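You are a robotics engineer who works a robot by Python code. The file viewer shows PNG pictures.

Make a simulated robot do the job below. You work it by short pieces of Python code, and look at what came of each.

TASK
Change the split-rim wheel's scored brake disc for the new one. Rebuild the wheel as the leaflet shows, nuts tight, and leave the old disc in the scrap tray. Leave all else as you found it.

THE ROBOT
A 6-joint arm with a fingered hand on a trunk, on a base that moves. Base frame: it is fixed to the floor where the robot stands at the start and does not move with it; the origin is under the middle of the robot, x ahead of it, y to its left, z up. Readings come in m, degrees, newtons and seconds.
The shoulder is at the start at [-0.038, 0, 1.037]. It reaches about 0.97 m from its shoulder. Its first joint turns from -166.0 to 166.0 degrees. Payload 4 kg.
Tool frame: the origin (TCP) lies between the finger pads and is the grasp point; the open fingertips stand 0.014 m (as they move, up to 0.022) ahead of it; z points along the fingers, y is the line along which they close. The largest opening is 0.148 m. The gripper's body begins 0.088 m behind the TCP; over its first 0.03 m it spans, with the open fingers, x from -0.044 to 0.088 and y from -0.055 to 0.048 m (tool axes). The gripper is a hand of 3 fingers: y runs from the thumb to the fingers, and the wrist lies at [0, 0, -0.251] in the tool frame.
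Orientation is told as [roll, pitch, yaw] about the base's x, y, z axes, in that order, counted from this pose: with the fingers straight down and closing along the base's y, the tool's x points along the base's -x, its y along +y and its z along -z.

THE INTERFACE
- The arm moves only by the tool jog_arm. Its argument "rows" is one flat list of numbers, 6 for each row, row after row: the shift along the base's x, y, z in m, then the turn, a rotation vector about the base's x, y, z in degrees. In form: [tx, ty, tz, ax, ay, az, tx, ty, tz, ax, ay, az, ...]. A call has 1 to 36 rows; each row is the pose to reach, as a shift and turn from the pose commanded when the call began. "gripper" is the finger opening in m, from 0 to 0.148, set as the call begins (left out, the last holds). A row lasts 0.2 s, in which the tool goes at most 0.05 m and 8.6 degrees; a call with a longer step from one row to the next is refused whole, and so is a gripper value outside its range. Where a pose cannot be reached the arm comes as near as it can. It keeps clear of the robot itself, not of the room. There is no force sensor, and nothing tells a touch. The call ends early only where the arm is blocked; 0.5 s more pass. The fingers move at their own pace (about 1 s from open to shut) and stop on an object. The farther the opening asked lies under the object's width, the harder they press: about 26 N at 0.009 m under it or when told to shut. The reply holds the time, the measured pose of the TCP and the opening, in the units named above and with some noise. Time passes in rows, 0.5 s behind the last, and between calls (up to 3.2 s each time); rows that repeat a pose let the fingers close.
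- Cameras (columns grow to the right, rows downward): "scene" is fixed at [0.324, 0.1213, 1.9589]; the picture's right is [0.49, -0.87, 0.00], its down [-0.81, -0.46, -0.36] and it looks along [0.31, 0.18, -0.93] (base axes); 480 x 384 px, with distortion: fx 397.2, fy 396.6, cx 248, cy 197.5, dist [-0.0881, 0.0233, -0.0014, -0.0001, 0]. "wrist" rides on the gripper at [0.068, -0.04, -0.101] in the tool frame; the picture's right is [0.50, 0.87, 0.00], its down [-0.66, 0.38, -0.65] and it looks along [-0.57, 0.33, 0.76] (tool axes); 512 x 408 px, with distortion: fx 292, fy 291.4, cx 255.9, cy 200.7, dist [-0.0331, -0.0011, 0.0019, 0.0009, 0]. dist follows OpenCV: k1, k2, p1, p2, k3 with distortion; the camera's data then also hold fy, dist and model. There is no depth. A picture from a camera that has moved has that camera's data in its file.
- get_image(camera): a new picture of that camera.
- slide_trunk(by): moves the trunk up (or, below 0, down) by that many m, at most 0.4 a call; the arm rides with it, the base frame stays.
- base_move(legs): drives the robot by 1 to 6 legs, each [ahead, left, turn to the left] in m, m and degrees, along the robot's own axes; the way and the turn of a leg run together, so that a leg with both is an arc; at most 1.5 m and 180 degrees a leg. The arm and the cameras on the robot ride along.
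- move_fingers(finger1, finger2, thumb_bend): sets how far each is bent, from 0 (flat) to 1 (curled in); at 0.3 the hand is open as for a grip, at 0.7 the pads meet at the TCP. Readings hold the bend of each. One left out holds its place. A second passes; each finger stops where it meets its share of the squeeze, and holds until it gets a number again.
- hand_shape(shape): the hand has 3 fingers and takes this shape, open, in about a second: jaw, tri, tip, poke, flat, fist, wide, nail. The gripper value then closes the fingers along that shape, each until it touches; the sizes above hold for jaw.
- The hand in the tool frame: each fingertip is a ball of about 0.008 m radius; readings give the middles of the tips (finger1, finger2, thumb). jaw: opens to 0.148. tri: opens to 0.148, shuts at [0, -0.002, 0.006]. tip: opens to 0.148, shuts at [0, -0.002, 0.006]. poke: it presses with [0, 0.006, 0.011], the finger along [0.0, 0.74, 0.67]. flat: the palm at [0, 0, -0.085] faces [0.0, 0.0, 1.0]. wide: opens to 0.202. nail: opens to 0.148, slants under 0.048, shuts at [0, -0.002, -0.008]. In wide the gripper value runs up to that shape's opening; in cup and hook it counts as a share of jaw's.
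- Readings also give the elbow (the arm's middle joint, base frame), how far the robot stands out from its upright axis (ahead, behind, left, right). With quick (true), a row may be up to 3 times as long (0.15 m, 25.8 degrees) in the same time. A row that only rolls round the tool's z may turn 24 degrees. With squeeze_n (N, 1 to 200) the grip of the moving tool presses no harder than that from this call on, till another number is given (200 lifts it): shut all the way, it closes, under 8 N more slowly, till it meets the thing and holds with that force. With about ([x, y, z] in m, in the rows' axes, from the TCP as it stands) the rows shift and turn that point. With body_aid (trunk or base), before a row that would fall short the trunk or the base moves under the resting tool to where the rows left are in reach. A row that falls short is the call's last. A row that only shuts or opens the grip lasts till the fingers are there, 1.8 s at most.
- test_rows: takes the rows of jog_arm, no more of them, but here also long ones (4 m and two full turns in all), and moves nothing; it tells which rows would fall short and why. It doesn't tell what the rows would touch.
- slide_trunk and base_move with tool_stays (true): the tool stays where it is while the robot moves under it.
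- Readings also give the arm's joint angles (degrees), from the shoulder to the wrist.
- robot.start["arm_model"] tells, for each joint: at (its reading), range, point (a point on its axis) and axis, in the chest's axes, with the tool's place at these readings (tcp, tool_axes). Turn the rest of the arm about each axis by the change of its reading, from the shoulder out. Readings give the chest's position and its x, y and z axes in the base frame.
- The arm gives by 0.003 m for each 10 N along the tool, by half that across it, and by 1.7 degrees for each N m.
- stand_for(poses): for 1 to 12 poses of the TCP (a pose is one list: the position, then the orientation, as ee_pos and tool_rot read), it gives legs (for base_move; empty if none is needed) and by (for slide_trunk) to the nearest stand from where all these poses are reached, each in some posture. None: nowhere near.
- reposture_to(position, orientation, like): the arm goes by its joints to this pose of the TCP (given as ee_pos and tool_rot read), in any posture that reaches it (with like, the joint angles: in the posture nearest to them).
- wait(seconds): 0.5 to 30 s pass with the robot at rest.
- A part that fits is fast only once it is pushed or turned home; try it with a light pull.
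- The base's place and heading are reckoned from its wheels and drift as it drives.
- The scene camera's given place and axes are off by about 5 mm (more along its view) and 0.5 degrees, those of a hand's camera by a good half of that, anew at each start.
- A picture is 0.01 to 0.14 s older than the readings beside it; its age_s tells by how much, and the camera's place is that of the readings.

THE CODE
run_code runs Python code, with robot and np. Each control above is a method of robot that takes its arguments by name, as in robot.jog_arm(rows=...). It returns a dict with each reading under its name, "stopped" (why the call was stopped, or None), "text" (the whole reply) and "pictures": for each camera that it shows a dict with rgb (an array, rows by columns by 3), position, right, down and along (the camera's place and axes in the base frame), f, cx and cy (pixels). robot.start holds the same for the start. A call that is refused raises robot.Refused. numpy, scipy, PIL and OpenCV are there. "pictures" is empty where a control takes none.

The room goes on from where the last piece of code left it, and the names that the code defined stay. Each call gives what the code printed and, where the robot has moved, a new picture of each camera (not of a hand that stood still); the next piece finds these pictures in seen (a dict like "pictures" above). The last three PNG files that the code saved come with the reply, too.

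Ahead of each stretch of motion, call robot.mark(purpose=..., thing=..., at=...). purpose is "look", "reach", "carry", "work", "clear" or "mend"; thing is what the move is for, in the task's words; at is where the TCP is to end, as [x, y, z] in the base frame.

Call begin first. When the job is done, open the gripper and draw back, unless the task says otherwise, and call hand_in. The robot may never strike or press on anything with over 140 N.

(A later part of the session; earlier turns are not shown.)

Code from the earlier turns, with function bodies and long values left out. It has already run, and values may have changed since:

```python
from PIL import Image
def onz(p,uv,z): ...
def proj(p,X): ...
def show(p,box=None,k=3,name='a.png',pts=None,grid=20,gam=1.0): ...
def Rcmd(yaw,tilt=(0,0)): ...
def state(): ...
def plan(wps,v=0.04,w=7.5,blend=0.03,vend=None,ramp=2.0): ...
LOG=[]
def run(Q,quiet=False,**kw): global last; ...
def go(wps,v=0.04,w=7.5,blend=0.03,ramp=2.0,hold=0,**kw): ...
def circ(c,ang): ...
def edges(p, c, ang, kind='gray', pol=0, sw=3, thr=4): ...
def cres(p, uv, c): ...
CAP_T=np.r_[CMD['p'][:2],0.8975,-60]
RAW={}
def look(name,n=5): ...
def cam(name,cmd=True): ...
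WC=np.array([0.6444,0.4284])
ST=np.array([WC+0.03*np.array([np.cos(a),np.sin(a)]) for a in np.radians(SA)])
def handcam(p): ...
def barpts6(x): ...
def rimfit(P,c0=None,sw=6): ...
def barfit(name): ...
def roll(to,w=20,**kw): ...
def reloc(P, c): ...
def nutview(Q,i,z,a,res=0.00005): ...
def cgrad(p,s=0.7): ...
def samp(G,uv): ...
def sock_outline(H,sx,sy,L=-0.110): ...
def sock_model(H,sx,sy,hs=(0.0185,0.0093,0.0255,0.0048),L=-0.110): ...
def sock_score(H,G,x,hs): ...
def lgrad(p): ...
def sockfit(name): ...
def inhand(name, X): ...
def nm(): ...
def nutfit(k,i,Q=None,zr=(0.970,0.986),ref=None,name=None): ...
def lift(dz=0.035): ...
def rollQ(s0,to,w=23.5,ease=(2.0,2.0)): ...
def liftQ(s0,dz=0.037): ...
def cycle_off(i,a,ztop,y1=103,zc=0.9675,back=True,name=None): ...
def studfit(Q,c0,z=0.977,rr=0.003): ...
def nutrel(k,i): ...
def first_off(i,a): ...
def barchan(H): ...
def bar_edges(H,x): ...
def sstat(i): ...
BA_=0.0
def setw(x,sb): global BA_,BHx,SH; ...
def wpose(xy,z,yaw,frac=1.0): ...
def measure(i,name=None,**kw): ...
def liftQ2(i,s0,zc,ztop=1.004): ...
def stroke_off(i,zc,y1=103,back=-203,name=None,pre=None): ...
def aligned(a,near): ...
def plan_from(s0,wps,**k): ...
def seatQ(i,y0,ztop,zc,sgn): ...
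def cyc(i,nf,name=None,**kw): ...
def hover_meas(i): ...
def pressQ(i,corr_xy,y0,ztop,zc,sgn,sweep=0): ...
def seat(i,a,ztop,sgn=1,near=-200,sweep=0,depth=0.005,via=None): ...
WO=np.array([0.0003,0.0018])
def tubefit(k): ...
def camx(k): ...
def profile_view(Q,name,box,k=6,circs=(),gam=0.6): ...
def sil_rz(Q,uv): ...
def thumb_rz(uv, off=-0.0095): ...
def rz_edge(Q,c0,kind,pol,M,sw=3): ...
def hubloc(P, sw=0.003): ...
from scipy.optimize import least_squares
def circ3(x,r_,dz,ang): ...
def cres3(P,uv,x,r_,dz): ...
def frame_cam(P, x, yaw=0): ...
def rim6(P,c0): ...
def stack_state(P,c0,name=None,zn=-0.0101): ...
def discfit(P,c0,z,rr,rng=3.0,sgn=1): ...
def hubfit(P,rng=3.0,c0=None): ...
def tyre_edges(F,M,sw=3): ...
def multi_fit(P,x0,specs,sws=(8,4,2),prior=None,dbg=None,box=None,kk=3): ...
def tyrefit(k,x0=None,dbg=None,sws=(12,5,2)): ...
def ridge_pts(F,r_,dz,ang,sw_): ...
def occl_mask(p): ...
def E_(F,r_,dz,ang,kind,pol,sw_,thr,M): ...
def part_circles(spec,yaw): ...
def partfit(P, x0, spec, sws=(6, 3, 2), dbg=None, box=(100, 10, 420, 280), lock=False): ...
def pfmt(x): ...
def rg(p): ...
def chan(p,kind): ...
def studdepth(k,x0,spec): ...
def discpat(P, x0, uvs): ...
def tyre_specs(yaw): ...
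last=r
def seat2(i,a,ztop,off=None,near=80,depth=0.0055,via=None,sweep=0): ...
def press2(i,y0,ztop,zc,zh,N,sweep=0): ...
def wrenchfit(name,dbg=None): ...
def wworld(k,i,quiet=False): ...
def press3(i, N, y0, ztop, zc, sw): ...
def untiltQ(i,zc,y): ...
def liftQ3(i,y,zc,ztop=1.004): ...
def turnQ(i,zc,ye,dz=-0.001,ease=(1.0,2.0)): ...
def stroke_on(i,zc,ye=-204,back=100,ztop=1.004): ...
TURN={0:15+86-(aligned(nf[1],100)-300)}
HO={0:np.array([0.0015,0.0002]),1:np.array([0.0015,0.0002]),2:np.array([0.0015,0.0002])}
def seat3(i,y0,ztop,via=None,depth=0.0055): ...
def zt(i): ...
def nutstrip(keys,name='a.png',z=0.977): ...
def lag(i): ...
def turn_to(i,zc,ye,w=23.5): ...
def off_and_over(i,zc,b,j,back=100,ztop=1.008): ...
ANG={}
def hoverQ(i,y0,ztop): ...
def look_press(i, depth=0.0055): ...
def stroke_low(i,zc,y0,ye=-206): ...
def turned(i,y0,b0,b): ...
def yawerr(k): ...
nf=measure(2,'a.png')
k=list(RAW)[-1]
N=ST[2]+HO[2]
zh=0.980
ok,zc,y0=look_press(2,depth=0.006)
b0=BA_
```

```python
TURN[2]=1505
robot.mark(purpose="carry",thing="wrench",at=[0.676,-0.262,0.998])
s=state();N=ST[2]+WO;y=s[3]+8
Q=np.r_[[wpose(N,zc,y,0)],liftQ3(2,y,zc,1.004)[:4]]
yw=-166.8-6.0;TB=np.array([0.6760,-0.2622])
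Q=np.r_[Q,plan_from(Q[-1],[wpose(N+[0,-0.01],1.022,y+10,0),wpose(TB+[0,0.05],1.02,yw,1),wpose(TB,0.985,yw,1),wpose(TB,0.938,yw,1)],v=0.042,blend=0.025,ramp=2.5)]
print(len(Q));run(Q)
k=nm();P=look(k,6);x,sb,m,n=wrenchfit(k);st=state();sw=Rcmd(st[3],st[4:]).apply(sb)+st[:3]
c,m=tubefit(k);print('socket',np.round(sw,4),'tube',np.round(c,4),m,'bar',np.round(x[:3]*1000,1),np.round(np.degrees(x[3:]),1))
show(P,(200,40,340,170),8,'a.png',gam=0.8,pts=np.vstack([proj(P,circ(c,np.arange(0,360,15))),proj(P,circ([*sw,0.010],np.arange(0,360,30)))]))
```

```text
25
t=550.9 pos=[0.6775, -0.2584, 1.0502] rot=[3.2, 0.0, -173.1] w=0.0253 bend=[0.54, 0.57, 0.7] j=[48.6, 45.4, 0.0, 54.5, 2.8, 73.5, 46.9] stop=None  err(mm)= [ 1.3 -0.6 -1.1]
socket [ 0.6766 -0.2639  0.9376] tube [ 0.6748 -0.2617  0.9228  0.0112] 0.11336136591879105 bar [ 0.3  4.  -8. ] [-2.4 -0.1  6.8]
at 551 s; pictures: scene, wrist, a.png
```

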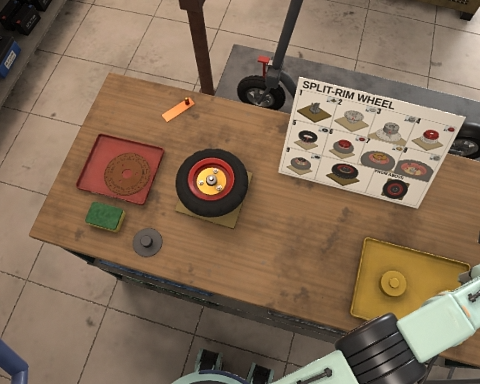

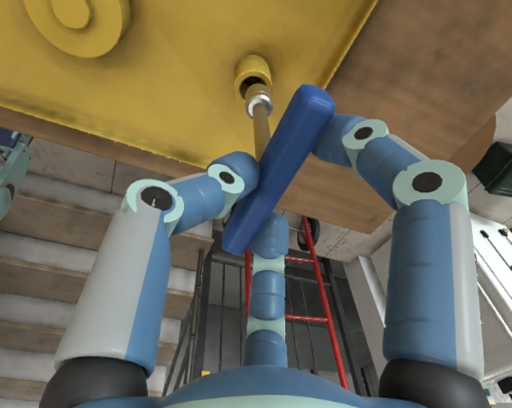

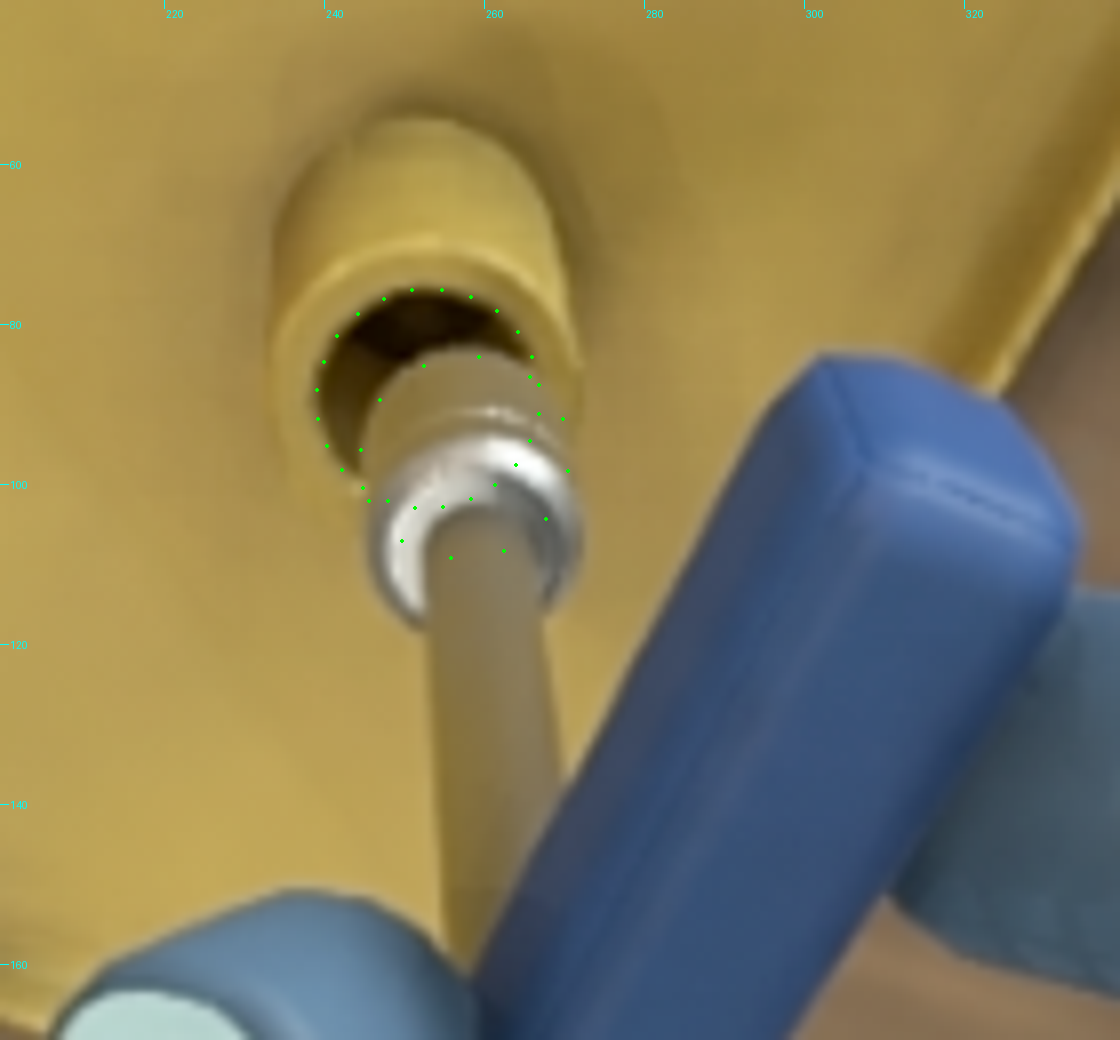

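```python
setw(x,sb);TBc=np.array([0.6747,-0.2620]);yw=-166.8-BA_
run([wpose(TBc,z,yw,1) for z in (0.933,0.927,0.922,0.916)])
k=nm();P=look(k,5);print(np.round((np.array(cam(k,False)['position'])-P['position'])*1000,1))
show(P,(200,40,340,170),8,'a.png',gam=0.8)
```

```text
t=552.2 pos=[0.6754, -0.2571, 1.0307] rot=[2.6, 0.2, -173.6] w=0.0253 bend=[0.54, 0.57, 0.7] j=[48.8, 45.9, 0.0, 57.1, 3.5, 70.7, 46.9] stop=None  err(mm)= [1.  0.5 0.9]
[-0.6  0.   0.3]
at 552 s; pictures: scene, wrist, a.png
```

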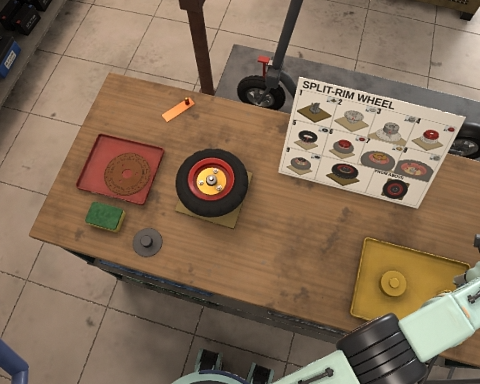

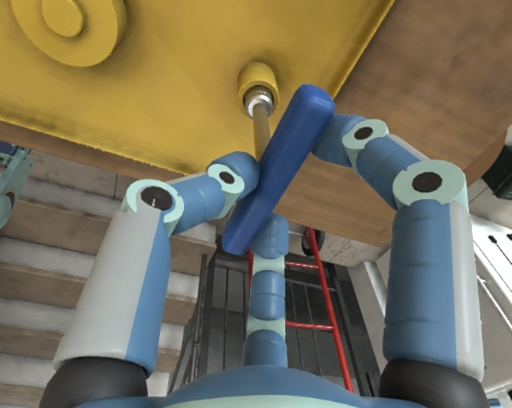

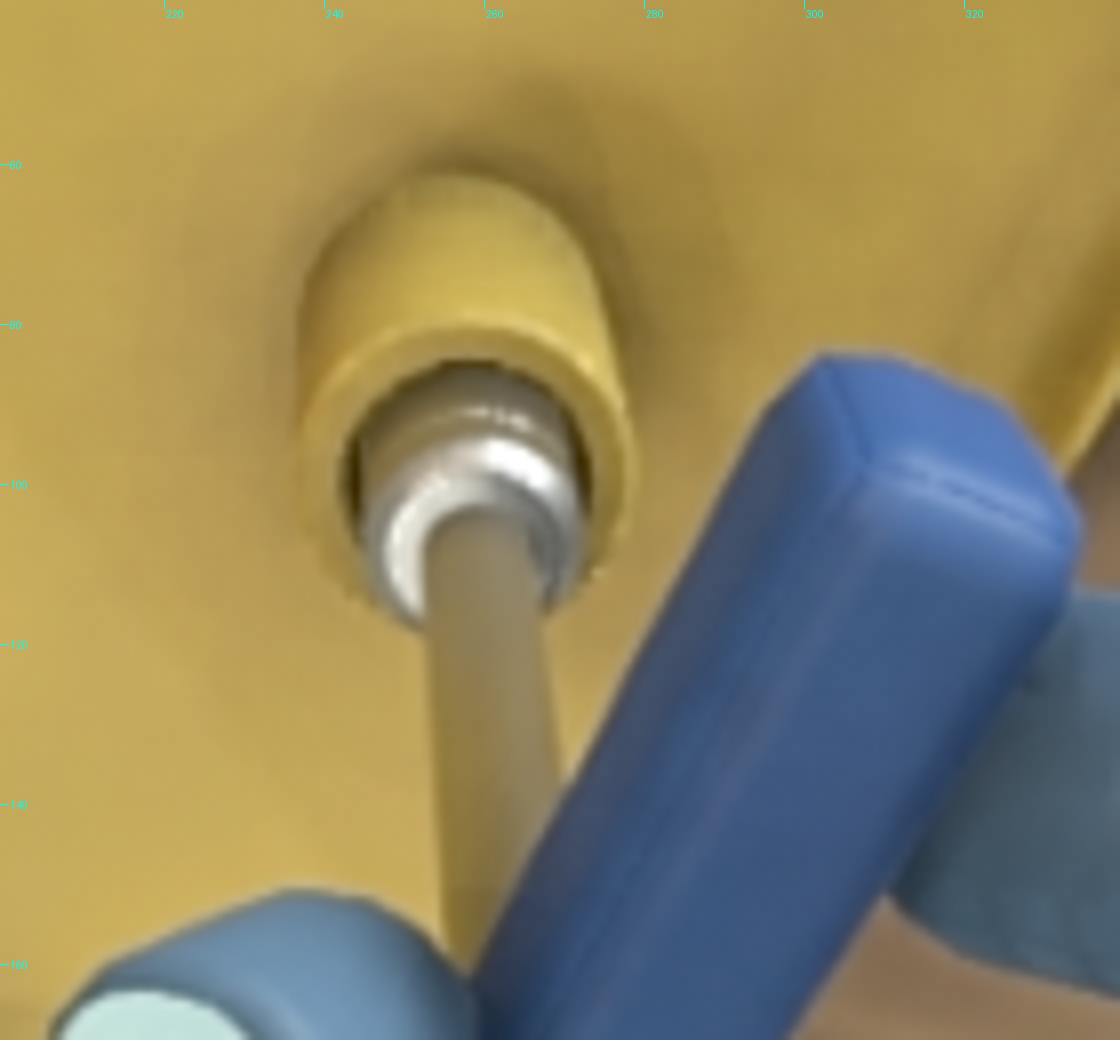

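```python
run([wpose(TBc,z,yw,1) for z in (0.908,0.897,0.889,0.8848)])
s=state()
robot.mark(purpose="clear",thing="wrench",at=[s[0],s[1],1.045])
run(np.r_[[s]*2,plan([[s[0],s[1],1.03,s[3],0,0],[s[0]-0.006,s[1]+0.012,1.05,s[3]+6,0,0]],v=0.03,ramp=1.5,blend=0.01)],gripper=0.085,quiet=True)
k=nm();P=look(k,4);show(P,(130,0,400,240),4,'b.png')
robot.mark(purpose="reach",thing="cap",at=[0.4267,0.5157,0.8975])
go([[0.50,0.25,1.05,-85,0,0],[0.4267,0.5157,1.0,-60,0,0],[0.4267,0.5157,0.942,-60,0,0]],v=0.048,blend=0.05,ramp=2.5,gripper=0.055)
k=nm();P=look(k,6);print(CAP_T)
show(P,(150,30,370,250),5,'a.png',gam=0.7,pts=np.vstack([proj(P,circ([0.4267,0.5157,z,r_],np.arange(0,360,12))) for z,r_ in((0.883,0.04),(0.905,0.015))]))
```

```text
t=553.2 pos=[0.676, -0.2574, 0.9995] rot=[2.6, 0.2, -173.6] w=0.0253 bend=[0.54, 0.57, 0.7] j=[48.5, 47.4, 0.0, 59.3, 3.6, 67.0, 46.9] stop=None  err(mm)= [1.6 0.2 0.9]
t=560.3 pos=[0.427, 0.5157, 0.9413] rot=[0.0, -0.2, -60.1] w=0.0539 bend=[0.55, 0.55, 0.55] j=[-41.1, 27.9, 0.0, 106.7, -7.1, 40.5, 29.1] stop=None  err(mm)= [ 0.3  0.  -0.7]
[  0.4267   0.5157   0.8975 -60.    ]
at 560 s; pictures: scene, wrist, b.png, a.png
```

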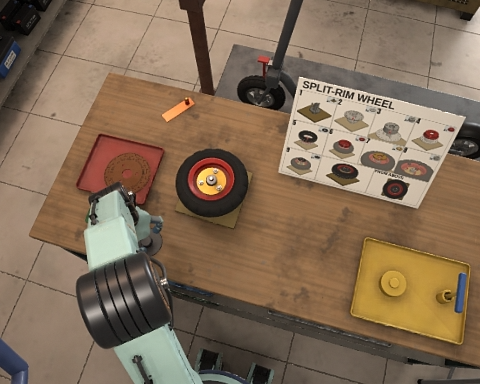

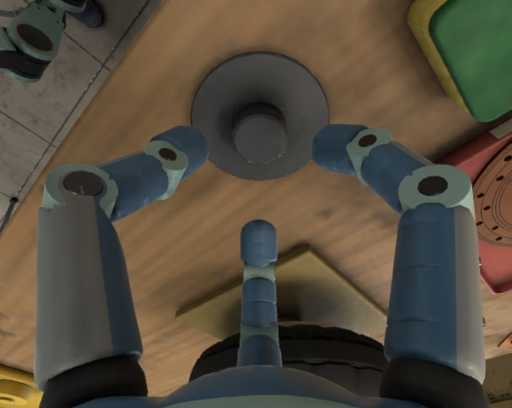

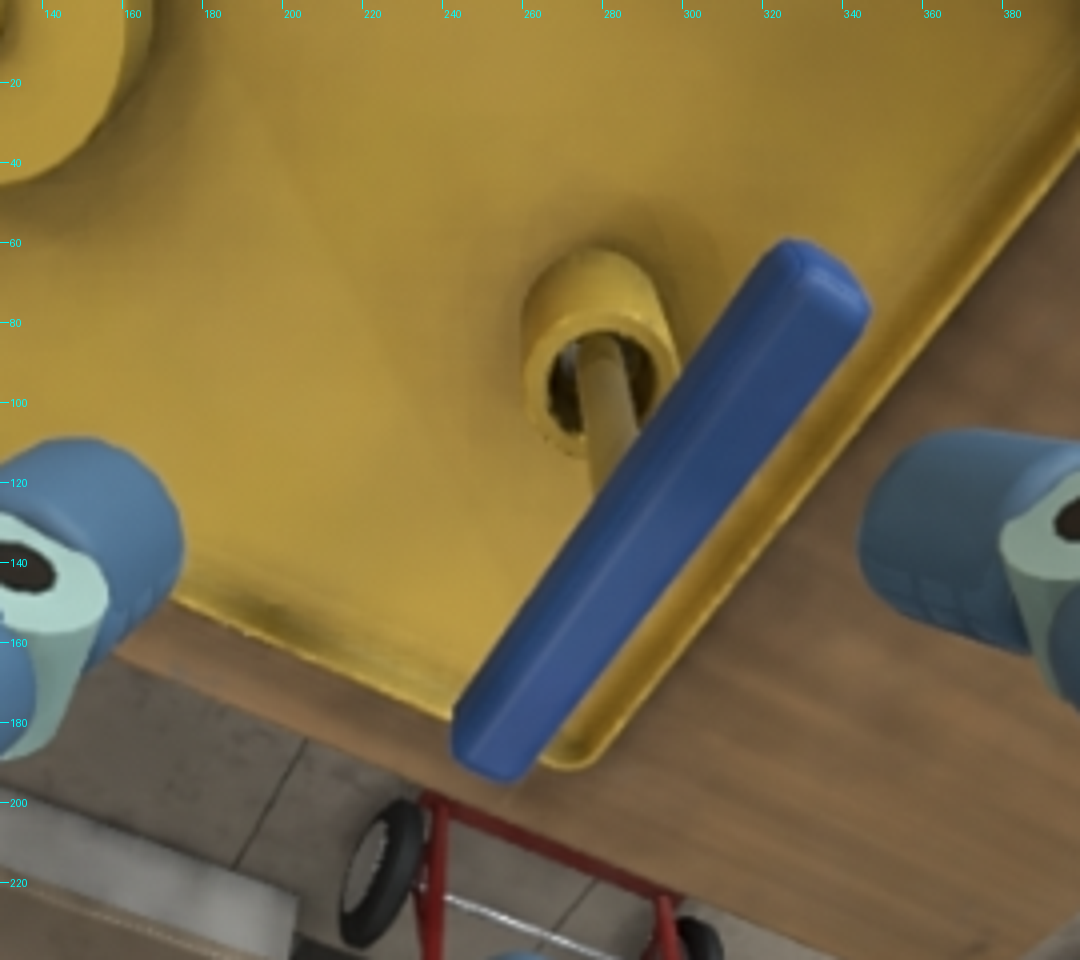

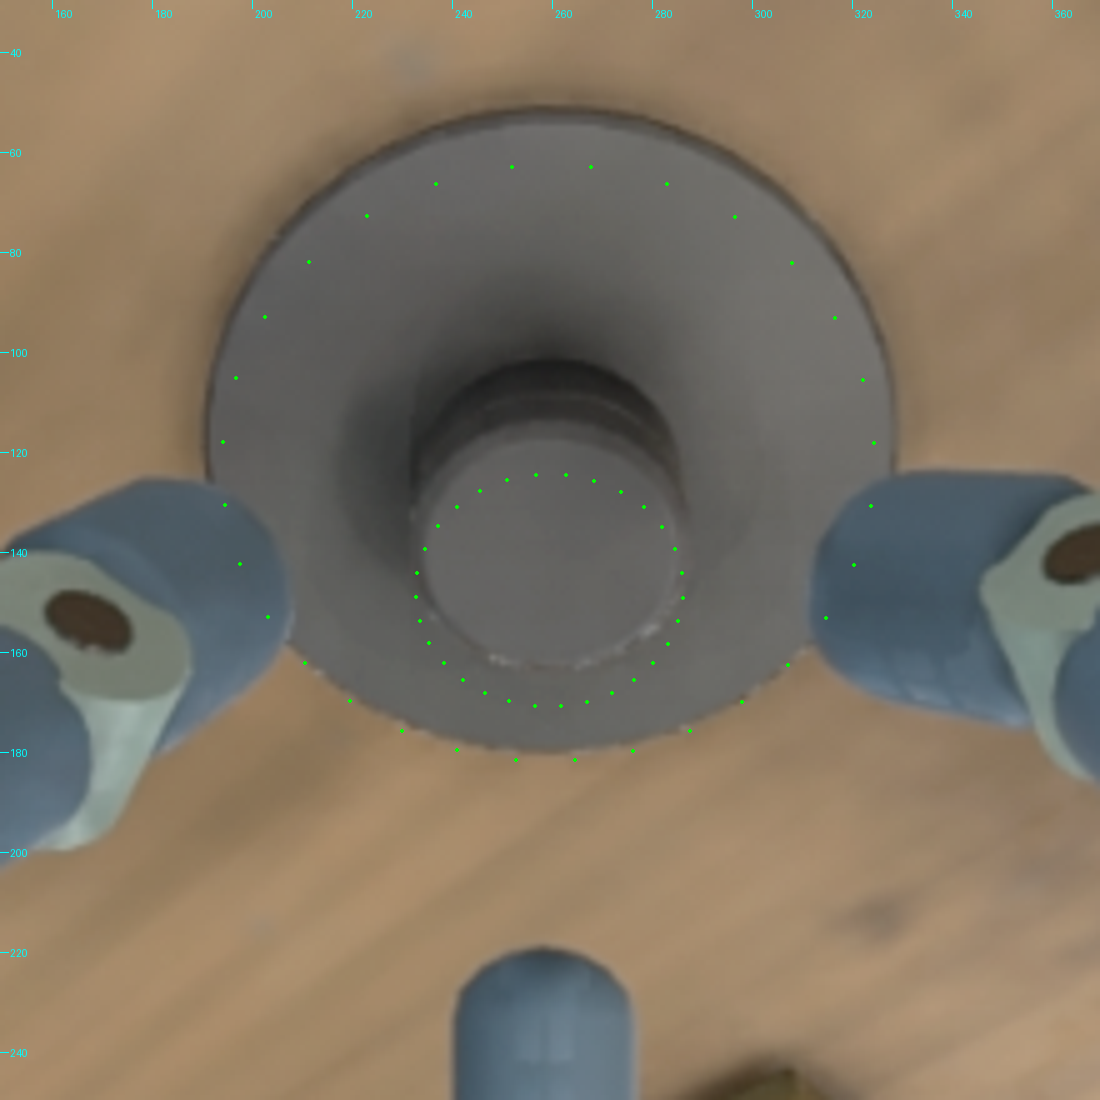

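```python
KC=k
M=occl_mask(P)
def capedges(P,c,sw=5):
    M=occl_mask(P);cd=np.degrees(np.arctan2(*(P['position'][:2]-c[:2])[::-1]))
    e=edges(P,c,cd+np.arange(60,301,4),'r',1,sw,5);return e[~M[e[:,1].round().astype(int),e[:,0].round().astype(int)]],edges(P,[c[0],c[1],c[2]-0.003,c[3]],cd+np.arange(-50,51,4),'r',1,sw,5)
c=np.array([0.4255,0.519,0.883,0.042])
for sw_ in (6,3):
    e1,e2=capedges(P,c,sw_)
    s_=least_squares(lambda v:np.r_[cres(P,e1,[v[0],v[1],0.8807+v[3],v[2]]),cres(P,e2,[v[0],v[1],0.8807,v[2]]),(v[3]-0.003)/0.002],[c[0],c[1],c[3],0.003],x_scale=.001,loss='soft_l1',f_scale=.3);v=s_.x;c=np.array([v[0],v[1],0.8807+v[3],v[2]])
print(np.round(c,4),np.median(abs(s_.fun)))
for z in (0.897,0.899,0.901,0.903): print(z,np.round(onz(P,np.array([[549,553]])/5+[150,30]-0.5,z),4))
ims=[]
for q in ('W4','W5','W7','W10'):
    show(cam(q),(130,20,400,280),3,'t.png',gam=0.7);ims.append(np.array(Image.open('t.png')))
Image.fromarray(np.vstack([np.hstack(ims[:2]),np.hstack(ims[2:])])).save('b.png')
show(P,(150,30,370,250),4,'a.png',gam=0.7,pts=np.vstack([e1,e2]))
```

```text
[0.4242 0.5174 0.8822 0.0423] 0.14262842665893158
0.897 [[0.4258 0.5163 0.897 ]]
0.899 [[0.4248 0.5168 0.899 ]]
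0.901 [[0.4238 0.5173 0.901 ]]
0.903 [[0.4228 0.5179 0.903 ]]
at 560 s; pictures: t.png, b.png, a.png
```

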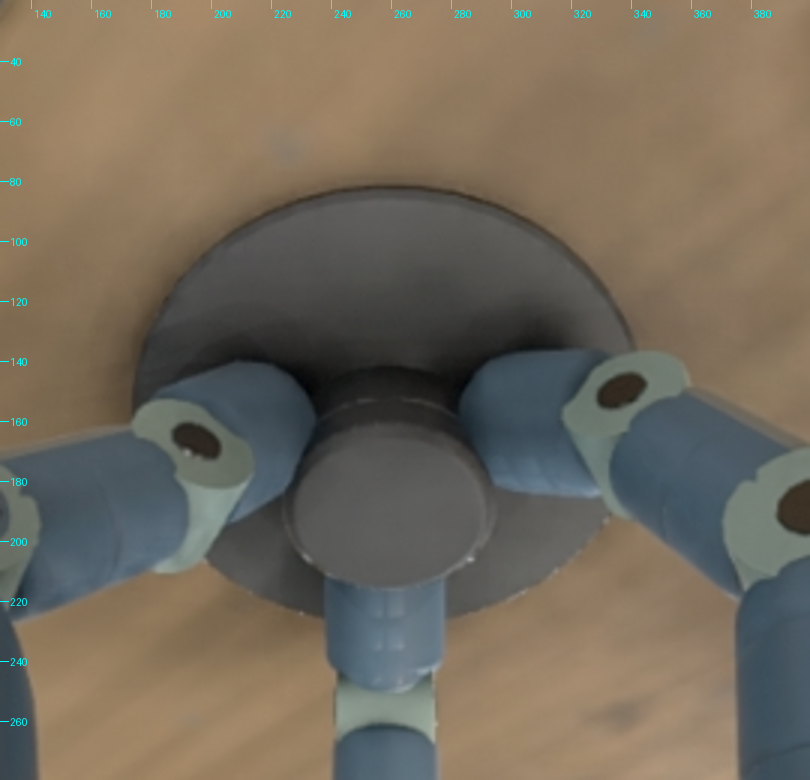

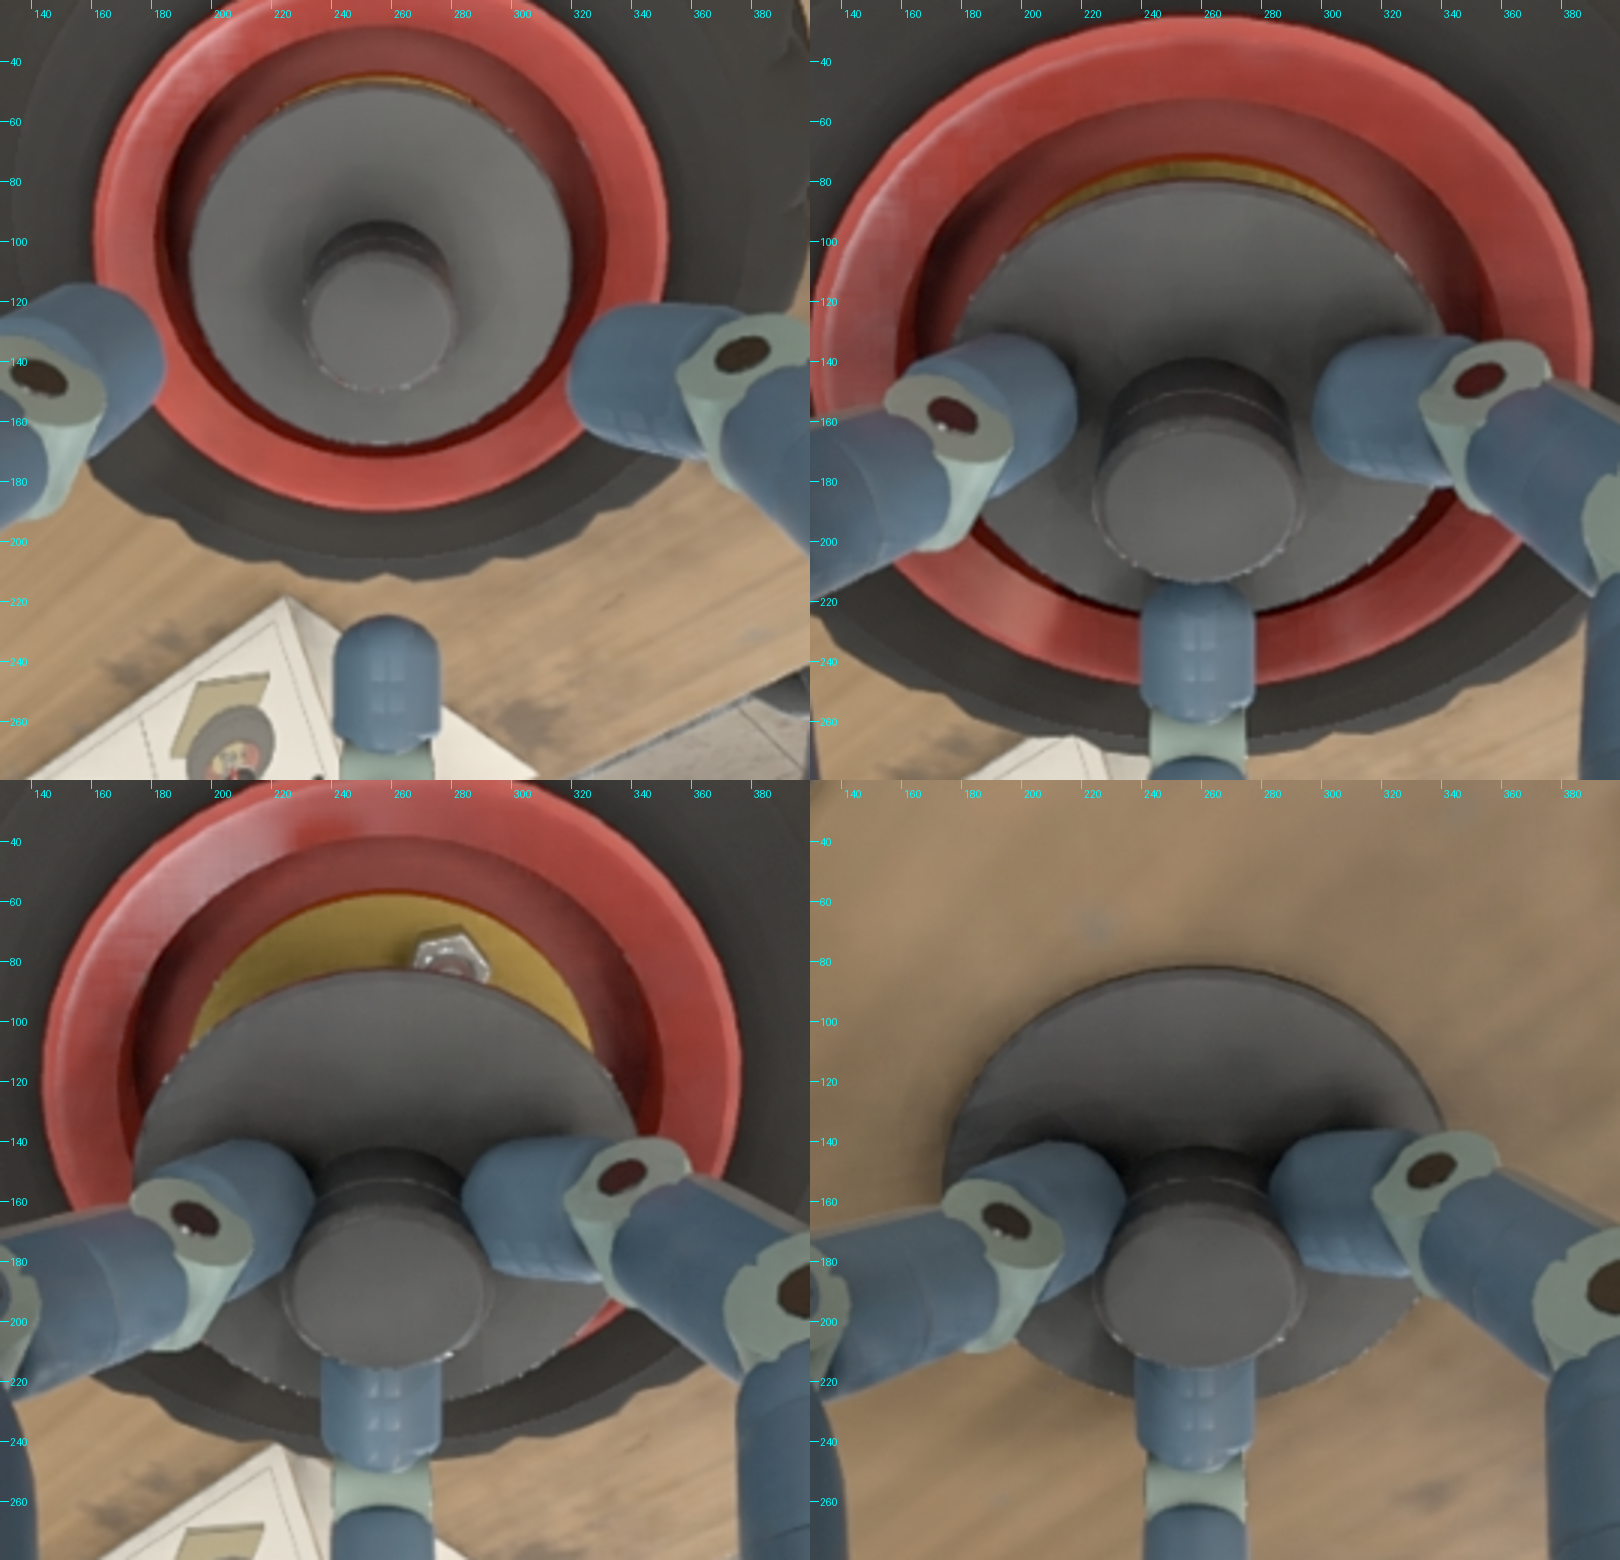

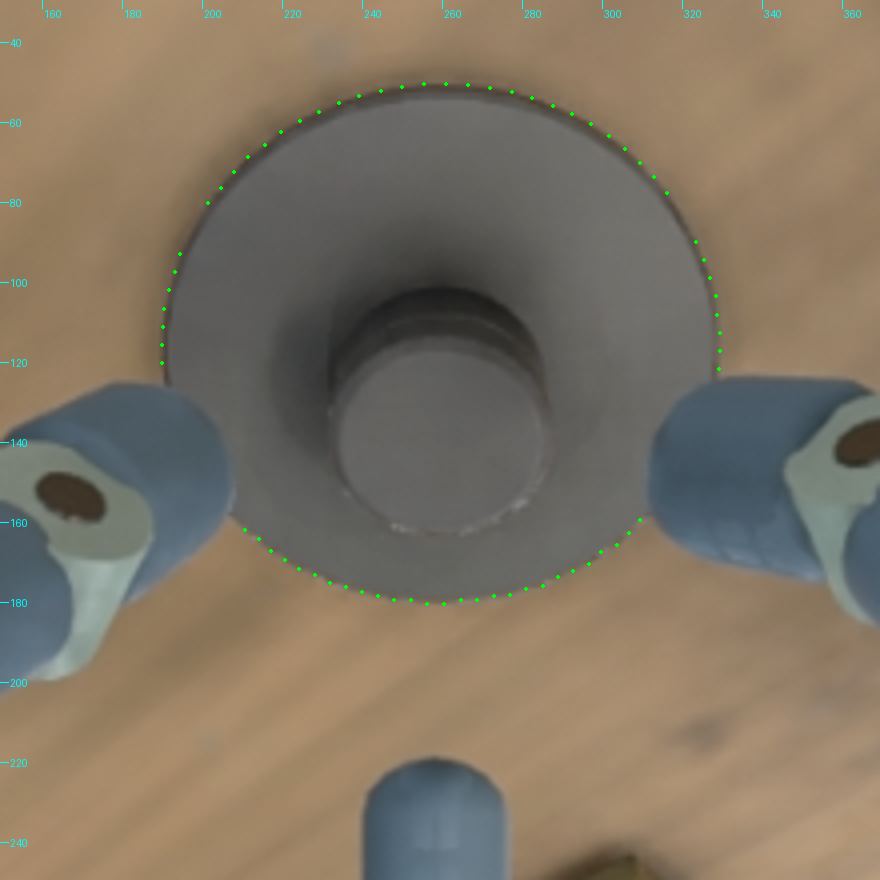

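```python
def capfit(P,c0,kind='red',sws=(6,3,2),dbg=None,thr=5,fixz=False):
    c=np.array(c0,float);M=occl_mask(P)
    for sw_ in sws:
        cd=np.degrees(np.arctan2(*(P['position'][:2]-c[:2])[::-1]))
        E=[]
        for ang,dz in((cd+np.arange(64,297,3),0),(cd+np.arange(-60,61,3),-0.0015)):
            e=edges(P,[c[0],c[1],c[2]+dz,0.0423],ang,kind,1,sw_,thr)
            E.append(e[~M[e[:,1].round().astype(int),e[:,0].round().astype(int)]] if len(e) else e)
        s_=least_squares(lambda v:np.r_[np.concatenate([cres(P,e,[v[0],v[1],v[2]+dz,0.0423]) for e,dz in zip(E,(0,-0.0015)) if len(e)]),(v[2]-c0[2])/(1e-5 if fixz else 1)],c,x_scale=.001,loss='soft_l1',f_scale=.3);c=s_.x
    if dbg: show(P,(130,20,400,280),4,dbg,gam=0.7,pts=np.vstack(E))
    return c,round(float(np.median(abs(s_.fun))),2),[len(e) for e in E]
for q in ('W4','W5'):
    Pq=cam(q);cc=capfit(Pq,[0.6445,0.4285,0.980],dbg='b.png');rr=rimfit(Pq)[0];print(q,cc,np.round(rr,4),'cap-rim',np.round((cc[0]-rr[:3])*1000,1))
go([[0.4247,0.5171,0.8985,-60,0,0]],v=0.018,quiet=True)
s=state();run([s]*4,gripper=0.015)
k=nm();P=look(k,6);cc=capfit(P,[0.4242,0.5174,0.8822],kind='r',dbg='a.png');print(cc,np.round((cc[0]-s[:3])*1000,1))
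```

```text
W4 (array([0.6452, 0.4273, 0.9811]), 0.1, [75, 41]) [0.6447 0.4275 0.9835 0.0623] cap-rim [ 0.5 -0.2 -2.3]
W5 (array([0.6444, 0.4281, 0.982 ]), 0.26, [21, 41]) [0.6445 0.4281 0.9815 0.0623] cap-rim [-0.1 -0.   0.5]
t=562.5 pos=[0.4252, 0.5165, 0.8988] rot=[0.3, 0.0, -60.0] w=0.0249 bend=[0.63, 0.63, 0.63] j=[-41.0, 32.5, 0.0, 107.6, -7.9, 34.9, 30.1] stop=None  err(mm)= [ 0.5 -0.6  0.3]
(array([0.4249, 0.5168, 0.8813]), 0.11, [33, 41]) [  0.2  -0.3 -17.2]
at 563 s; pictures: scene, wrist, b.png, a.png
```

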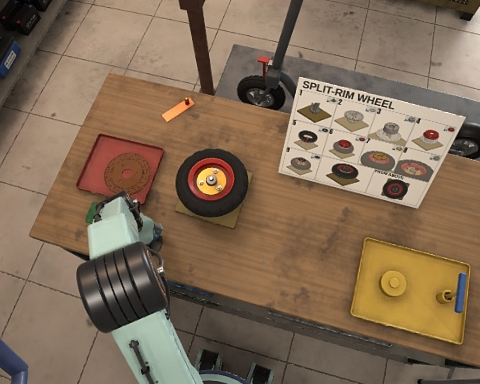

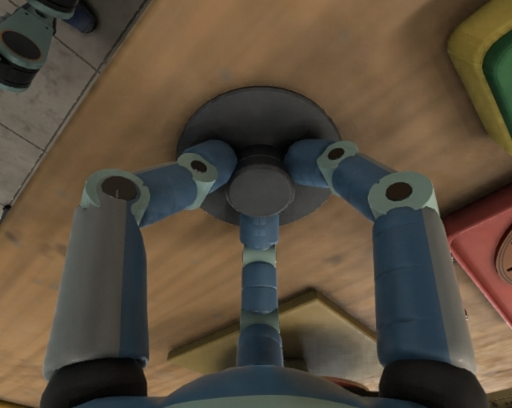

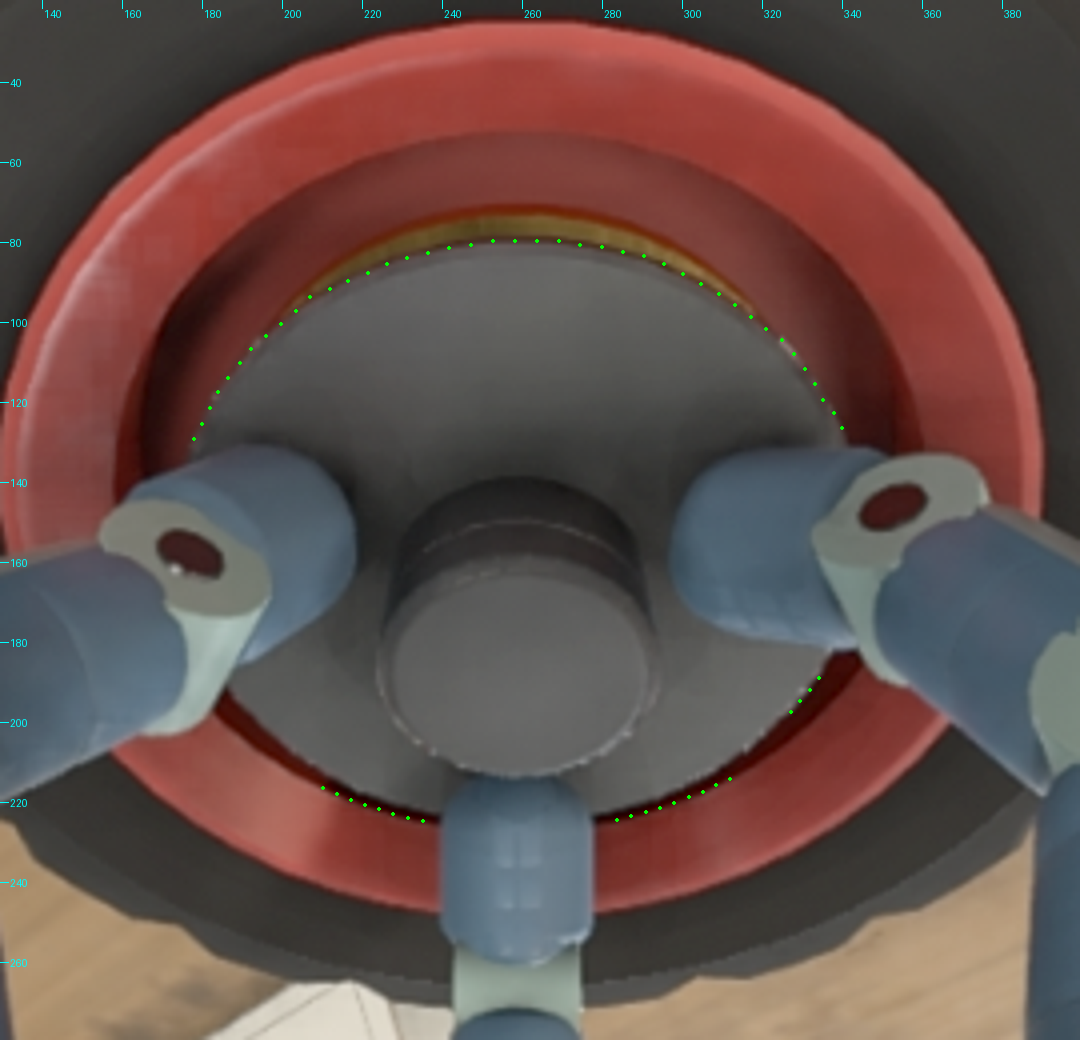

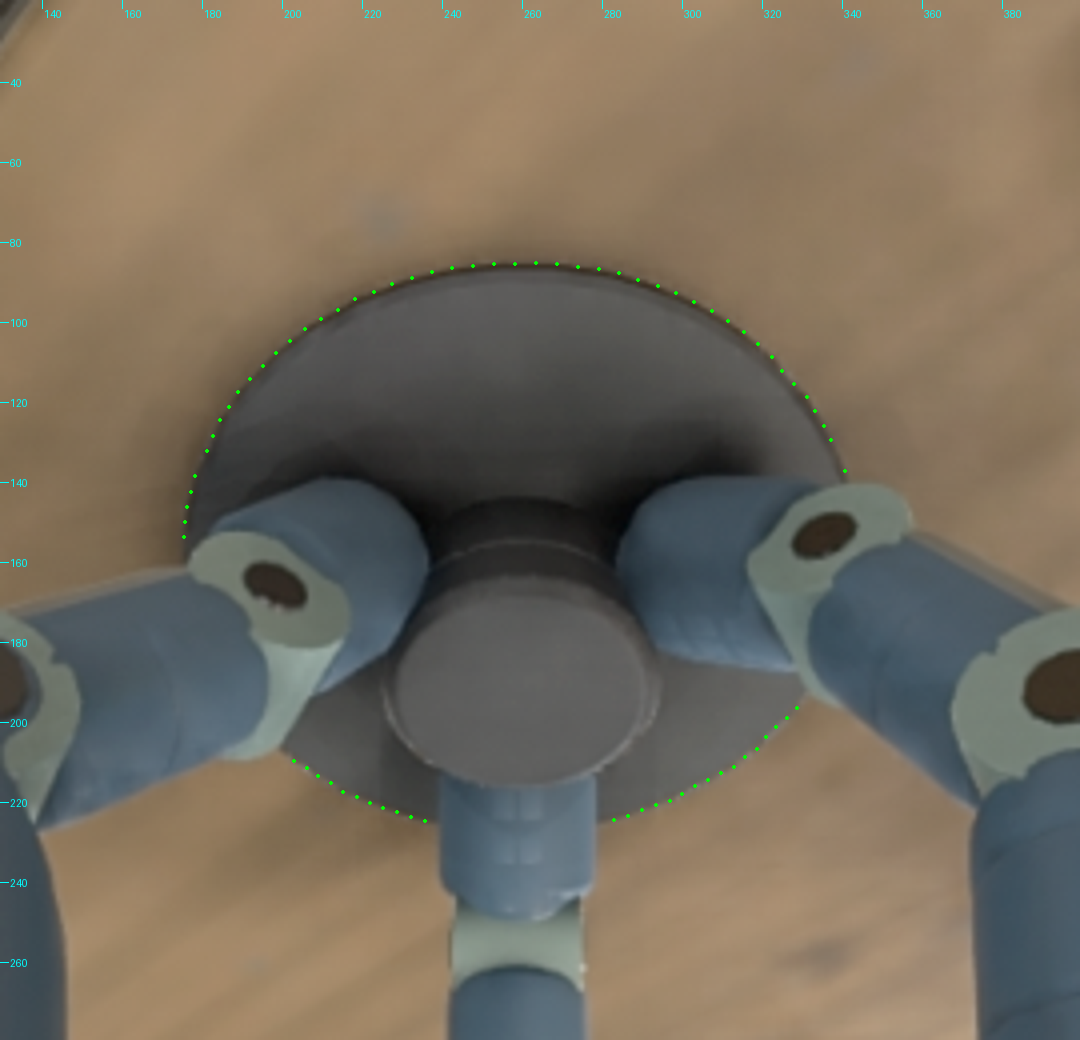

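```python
offC=cc[0]-s[:3];tgt=np.array([0.6452,0.4280])-offC[:2]
robot.mark(purpose="carry",thing="cap",at=[tgt[0],tgt[1],0.998])
go([[s[0],s[1],0.975,-60,0,0],[0.49,0.49,1.035,-60,0,0],[tgt[0],tgt[1],1.035,-60,0,0],[tgt[0],tgt[1],1.009,-60,0,0]],v=0.04,blend=0.022,ramp=3,hold=1)
k=nm();P=look(k,8);s=state()
cc=capfit(P,s[:3]+offC,kind='r',dbg='a.png',sws=(3,2),thr=3,fixz=True);rr,m,e=rimfit(P)
print(cc,np.round((cc[0]-s[:3])*1000,1),'rim',np.round(rr,4),m,'cap-rim',np.round((cc[0]-rr[:3])*1000,1),np.round((np.array(cam(k,False)['position'])-P['position'])*1000,1))
print('W',np.round(RAW[k]['r']['fingertips'],4))
```

```text
t=565.2 pos=[0.644, 0.4291, 1.0093] rot=[0.0, -0.1, -59.9] w=0.0252 bend=[0.64, 0.64, 0.63] j=[-18.5, 34.5, 0.0, 78.4, -2.6, 60.6, 2.5] stop=None  err(mm)= [-1.   0.8  0.3]
(array([0.6454, 0.4276, 0.9918]), 0.35, [31, 35]) [  0.4  -0.7 -17.2] rim [0.6448 0.4287 0.9833 0.0623] 0.09751849670567442 cap-rim [ 0.6 -1.1  8.5] [-0.9 -0.4  0.2]
W [[ 0.0167  0.0111  0.0061]
 [-0.0183  0.011   0.0067]
 [-0.0004 -0.0189  0.0066]]
at 565 s; pictures: scene, wrist, a.png
```

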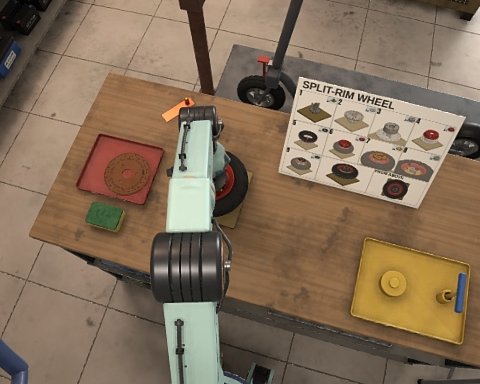

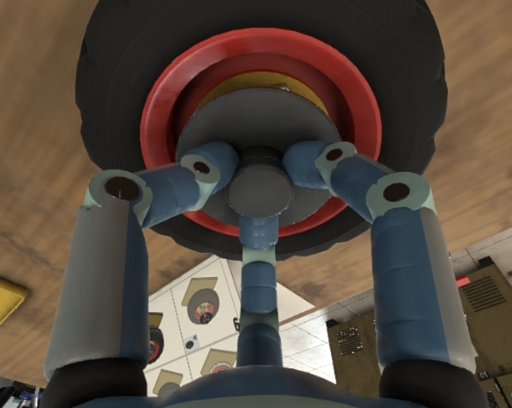

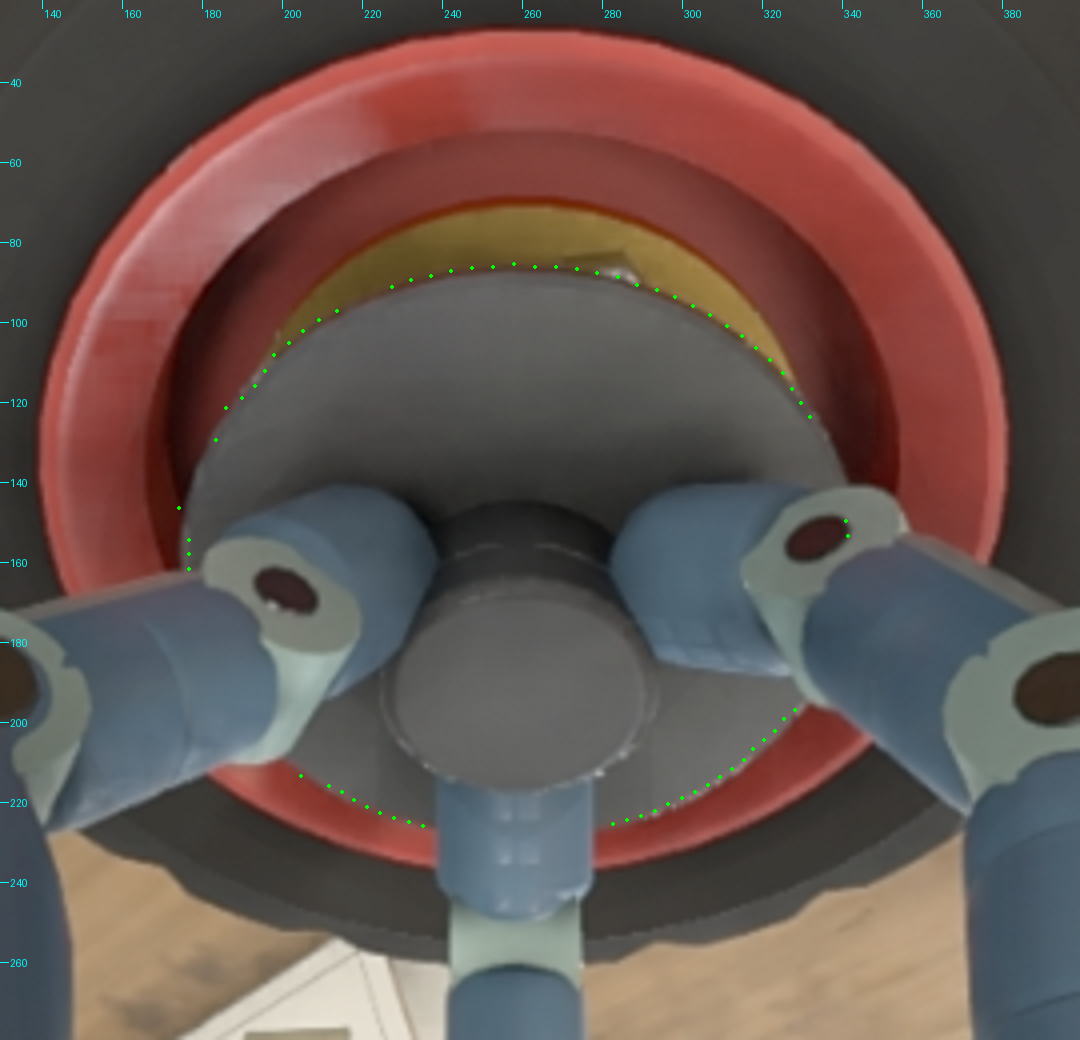

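```python
tg=tgt+[-0.0003,0.0008]
run([[tg[0],tg[1],z,-60,0,0] for z in (1.007,1.004,1.001,0.998)])
k=nm();P=look(k,8);s=state()
cc=capfit(P,s[:3]+offC,kind='red',dbg='a.png',sws=(3,2),thr=3,fixz=True);rr,m,e=rimfit(P)
print(cc,np.round((cc[0]-s[:3])*1000,1),'rim',np.round(rr,4),m,'cap-rim',np.round((cc[0]-rr[:3])*1000,1),np.round((np.array(cam(k,False)['position'])-P['position'])*1000,1))
```

```text
t=566.4 pos=[0.6459, 0.4296, 0.998] rot=[0.1, -0.1, -59.9] w=0.0251 bend=[0.64, 0.64, 0.63] j=[-18.5, 35.3, 0.0, 79.0, -2.6, 59.2, 2.6] stop=None  err(mm)= [1.2 0.5 0. ]
(array([0.6455, 0.4282, 0.9808]), 0.36, [22, 41]) [  0.7  -0.9 -17.2] rim [0.6446 0.4292 0.9826 0.0623] 0.10059592824799898 cap-rim [ 0.9 -1.  -1.8] [-0.5 -0.2  0.4]
at 566 s; pictures: scene, wrist, a.png
```

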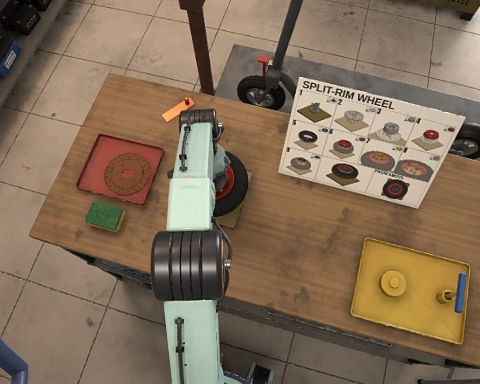

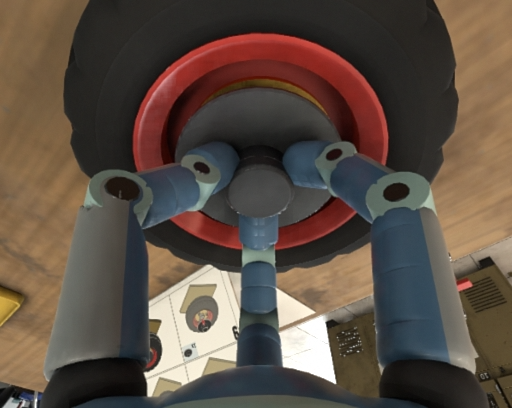

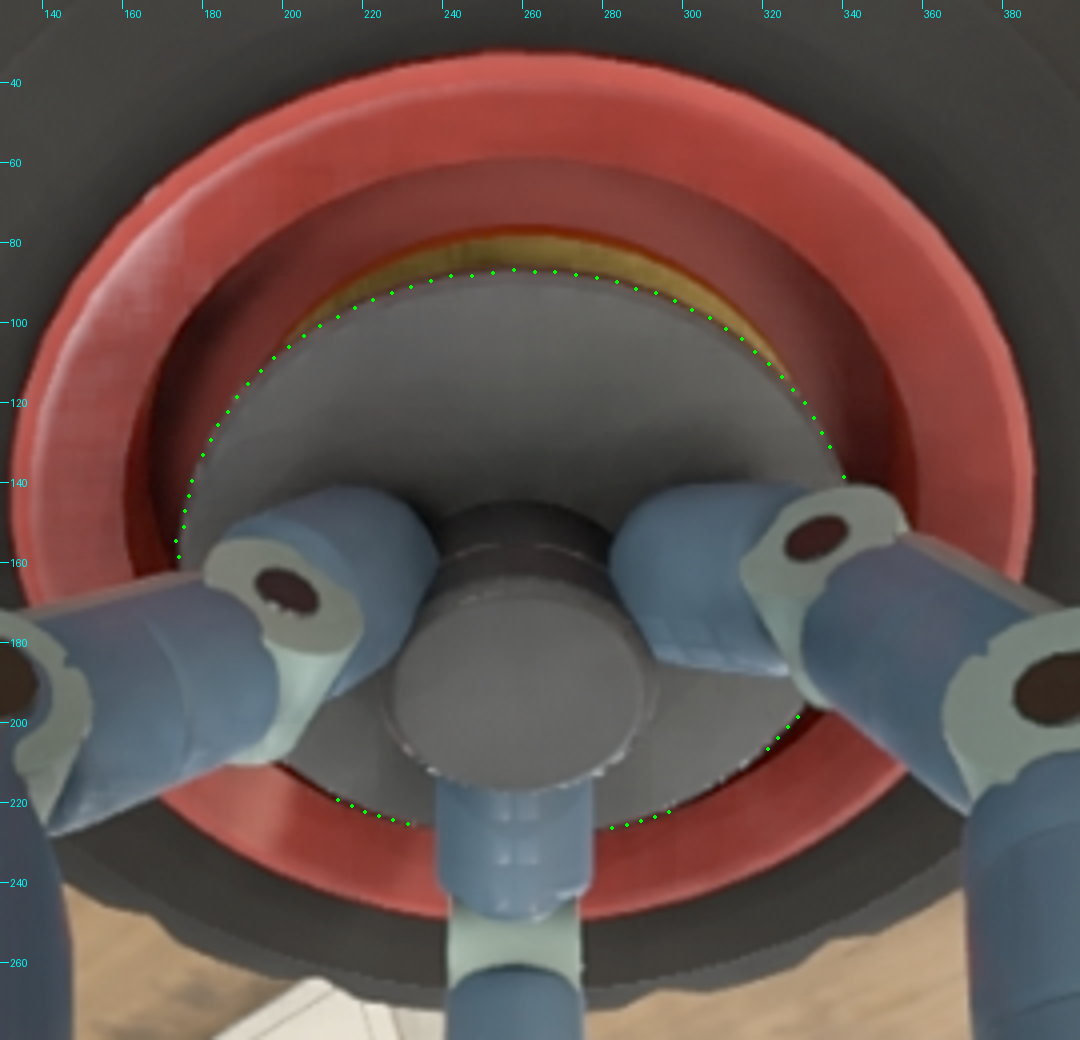

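```python
robot.mark(purpose="work",thing="cap",at=[tg[0],tg[1],0.996])
run([[tg[0],tg[1],z,-60,0,0] for z in (0.9945,0.9905)])
k=nm();P=look(k,8);s=state()
cc=capfit(P,s[:3]+offC+[0,0,0.001],kind='red',dbg='a.png',sws=(3,2),thr=3);rr,m,e=rimfit(P,[*WC,0.9835-0.006,0.0623])
print(cc,np.round((cc[0]-s[:3])*1000,1),'rim',np.round(rr,4),m,'cap-rim',np.round((cc[0]-rr[:3])*1000,1),np.round((np.array(cam(k,False)['position'])-P['position'])*1000,1))
print(LOG[3][0],LOG[3][1]['ee_pos'],LOG[4][1]['ee_pos'])
```

```text
t=566.9 pos=[0.6442, 0.4296, 0.9968] rot=[0.2, 0.1, -59.9] w=0.0253 bend=[0.64, 0.64, 0.63] j=[-18.5, 35.5, 0.0, 78.9, -2.5, 59.1, 2.5] stop=None  err(mm)= [-0.5  0.5  6.3]
(array([0.645 , 0.4286, 0.976 ]), 0.31, [28, 41]) [  0.2  -0.5 -14.5] rim [0.6445 0.4289 0.9763 0.0623] 0.09674128415959297 cap-rim [ 0.4 -0.3 -0.2] [-0.2  0.2  6. ]
[  0.648    0.4282   0.9935 -60.       0.       0.    ] [0.6467, 0.4278, 0.9967] [0.6484, 0.4264, 1.0198]
at 567 s; pictures: scene, wrist, a.png
```

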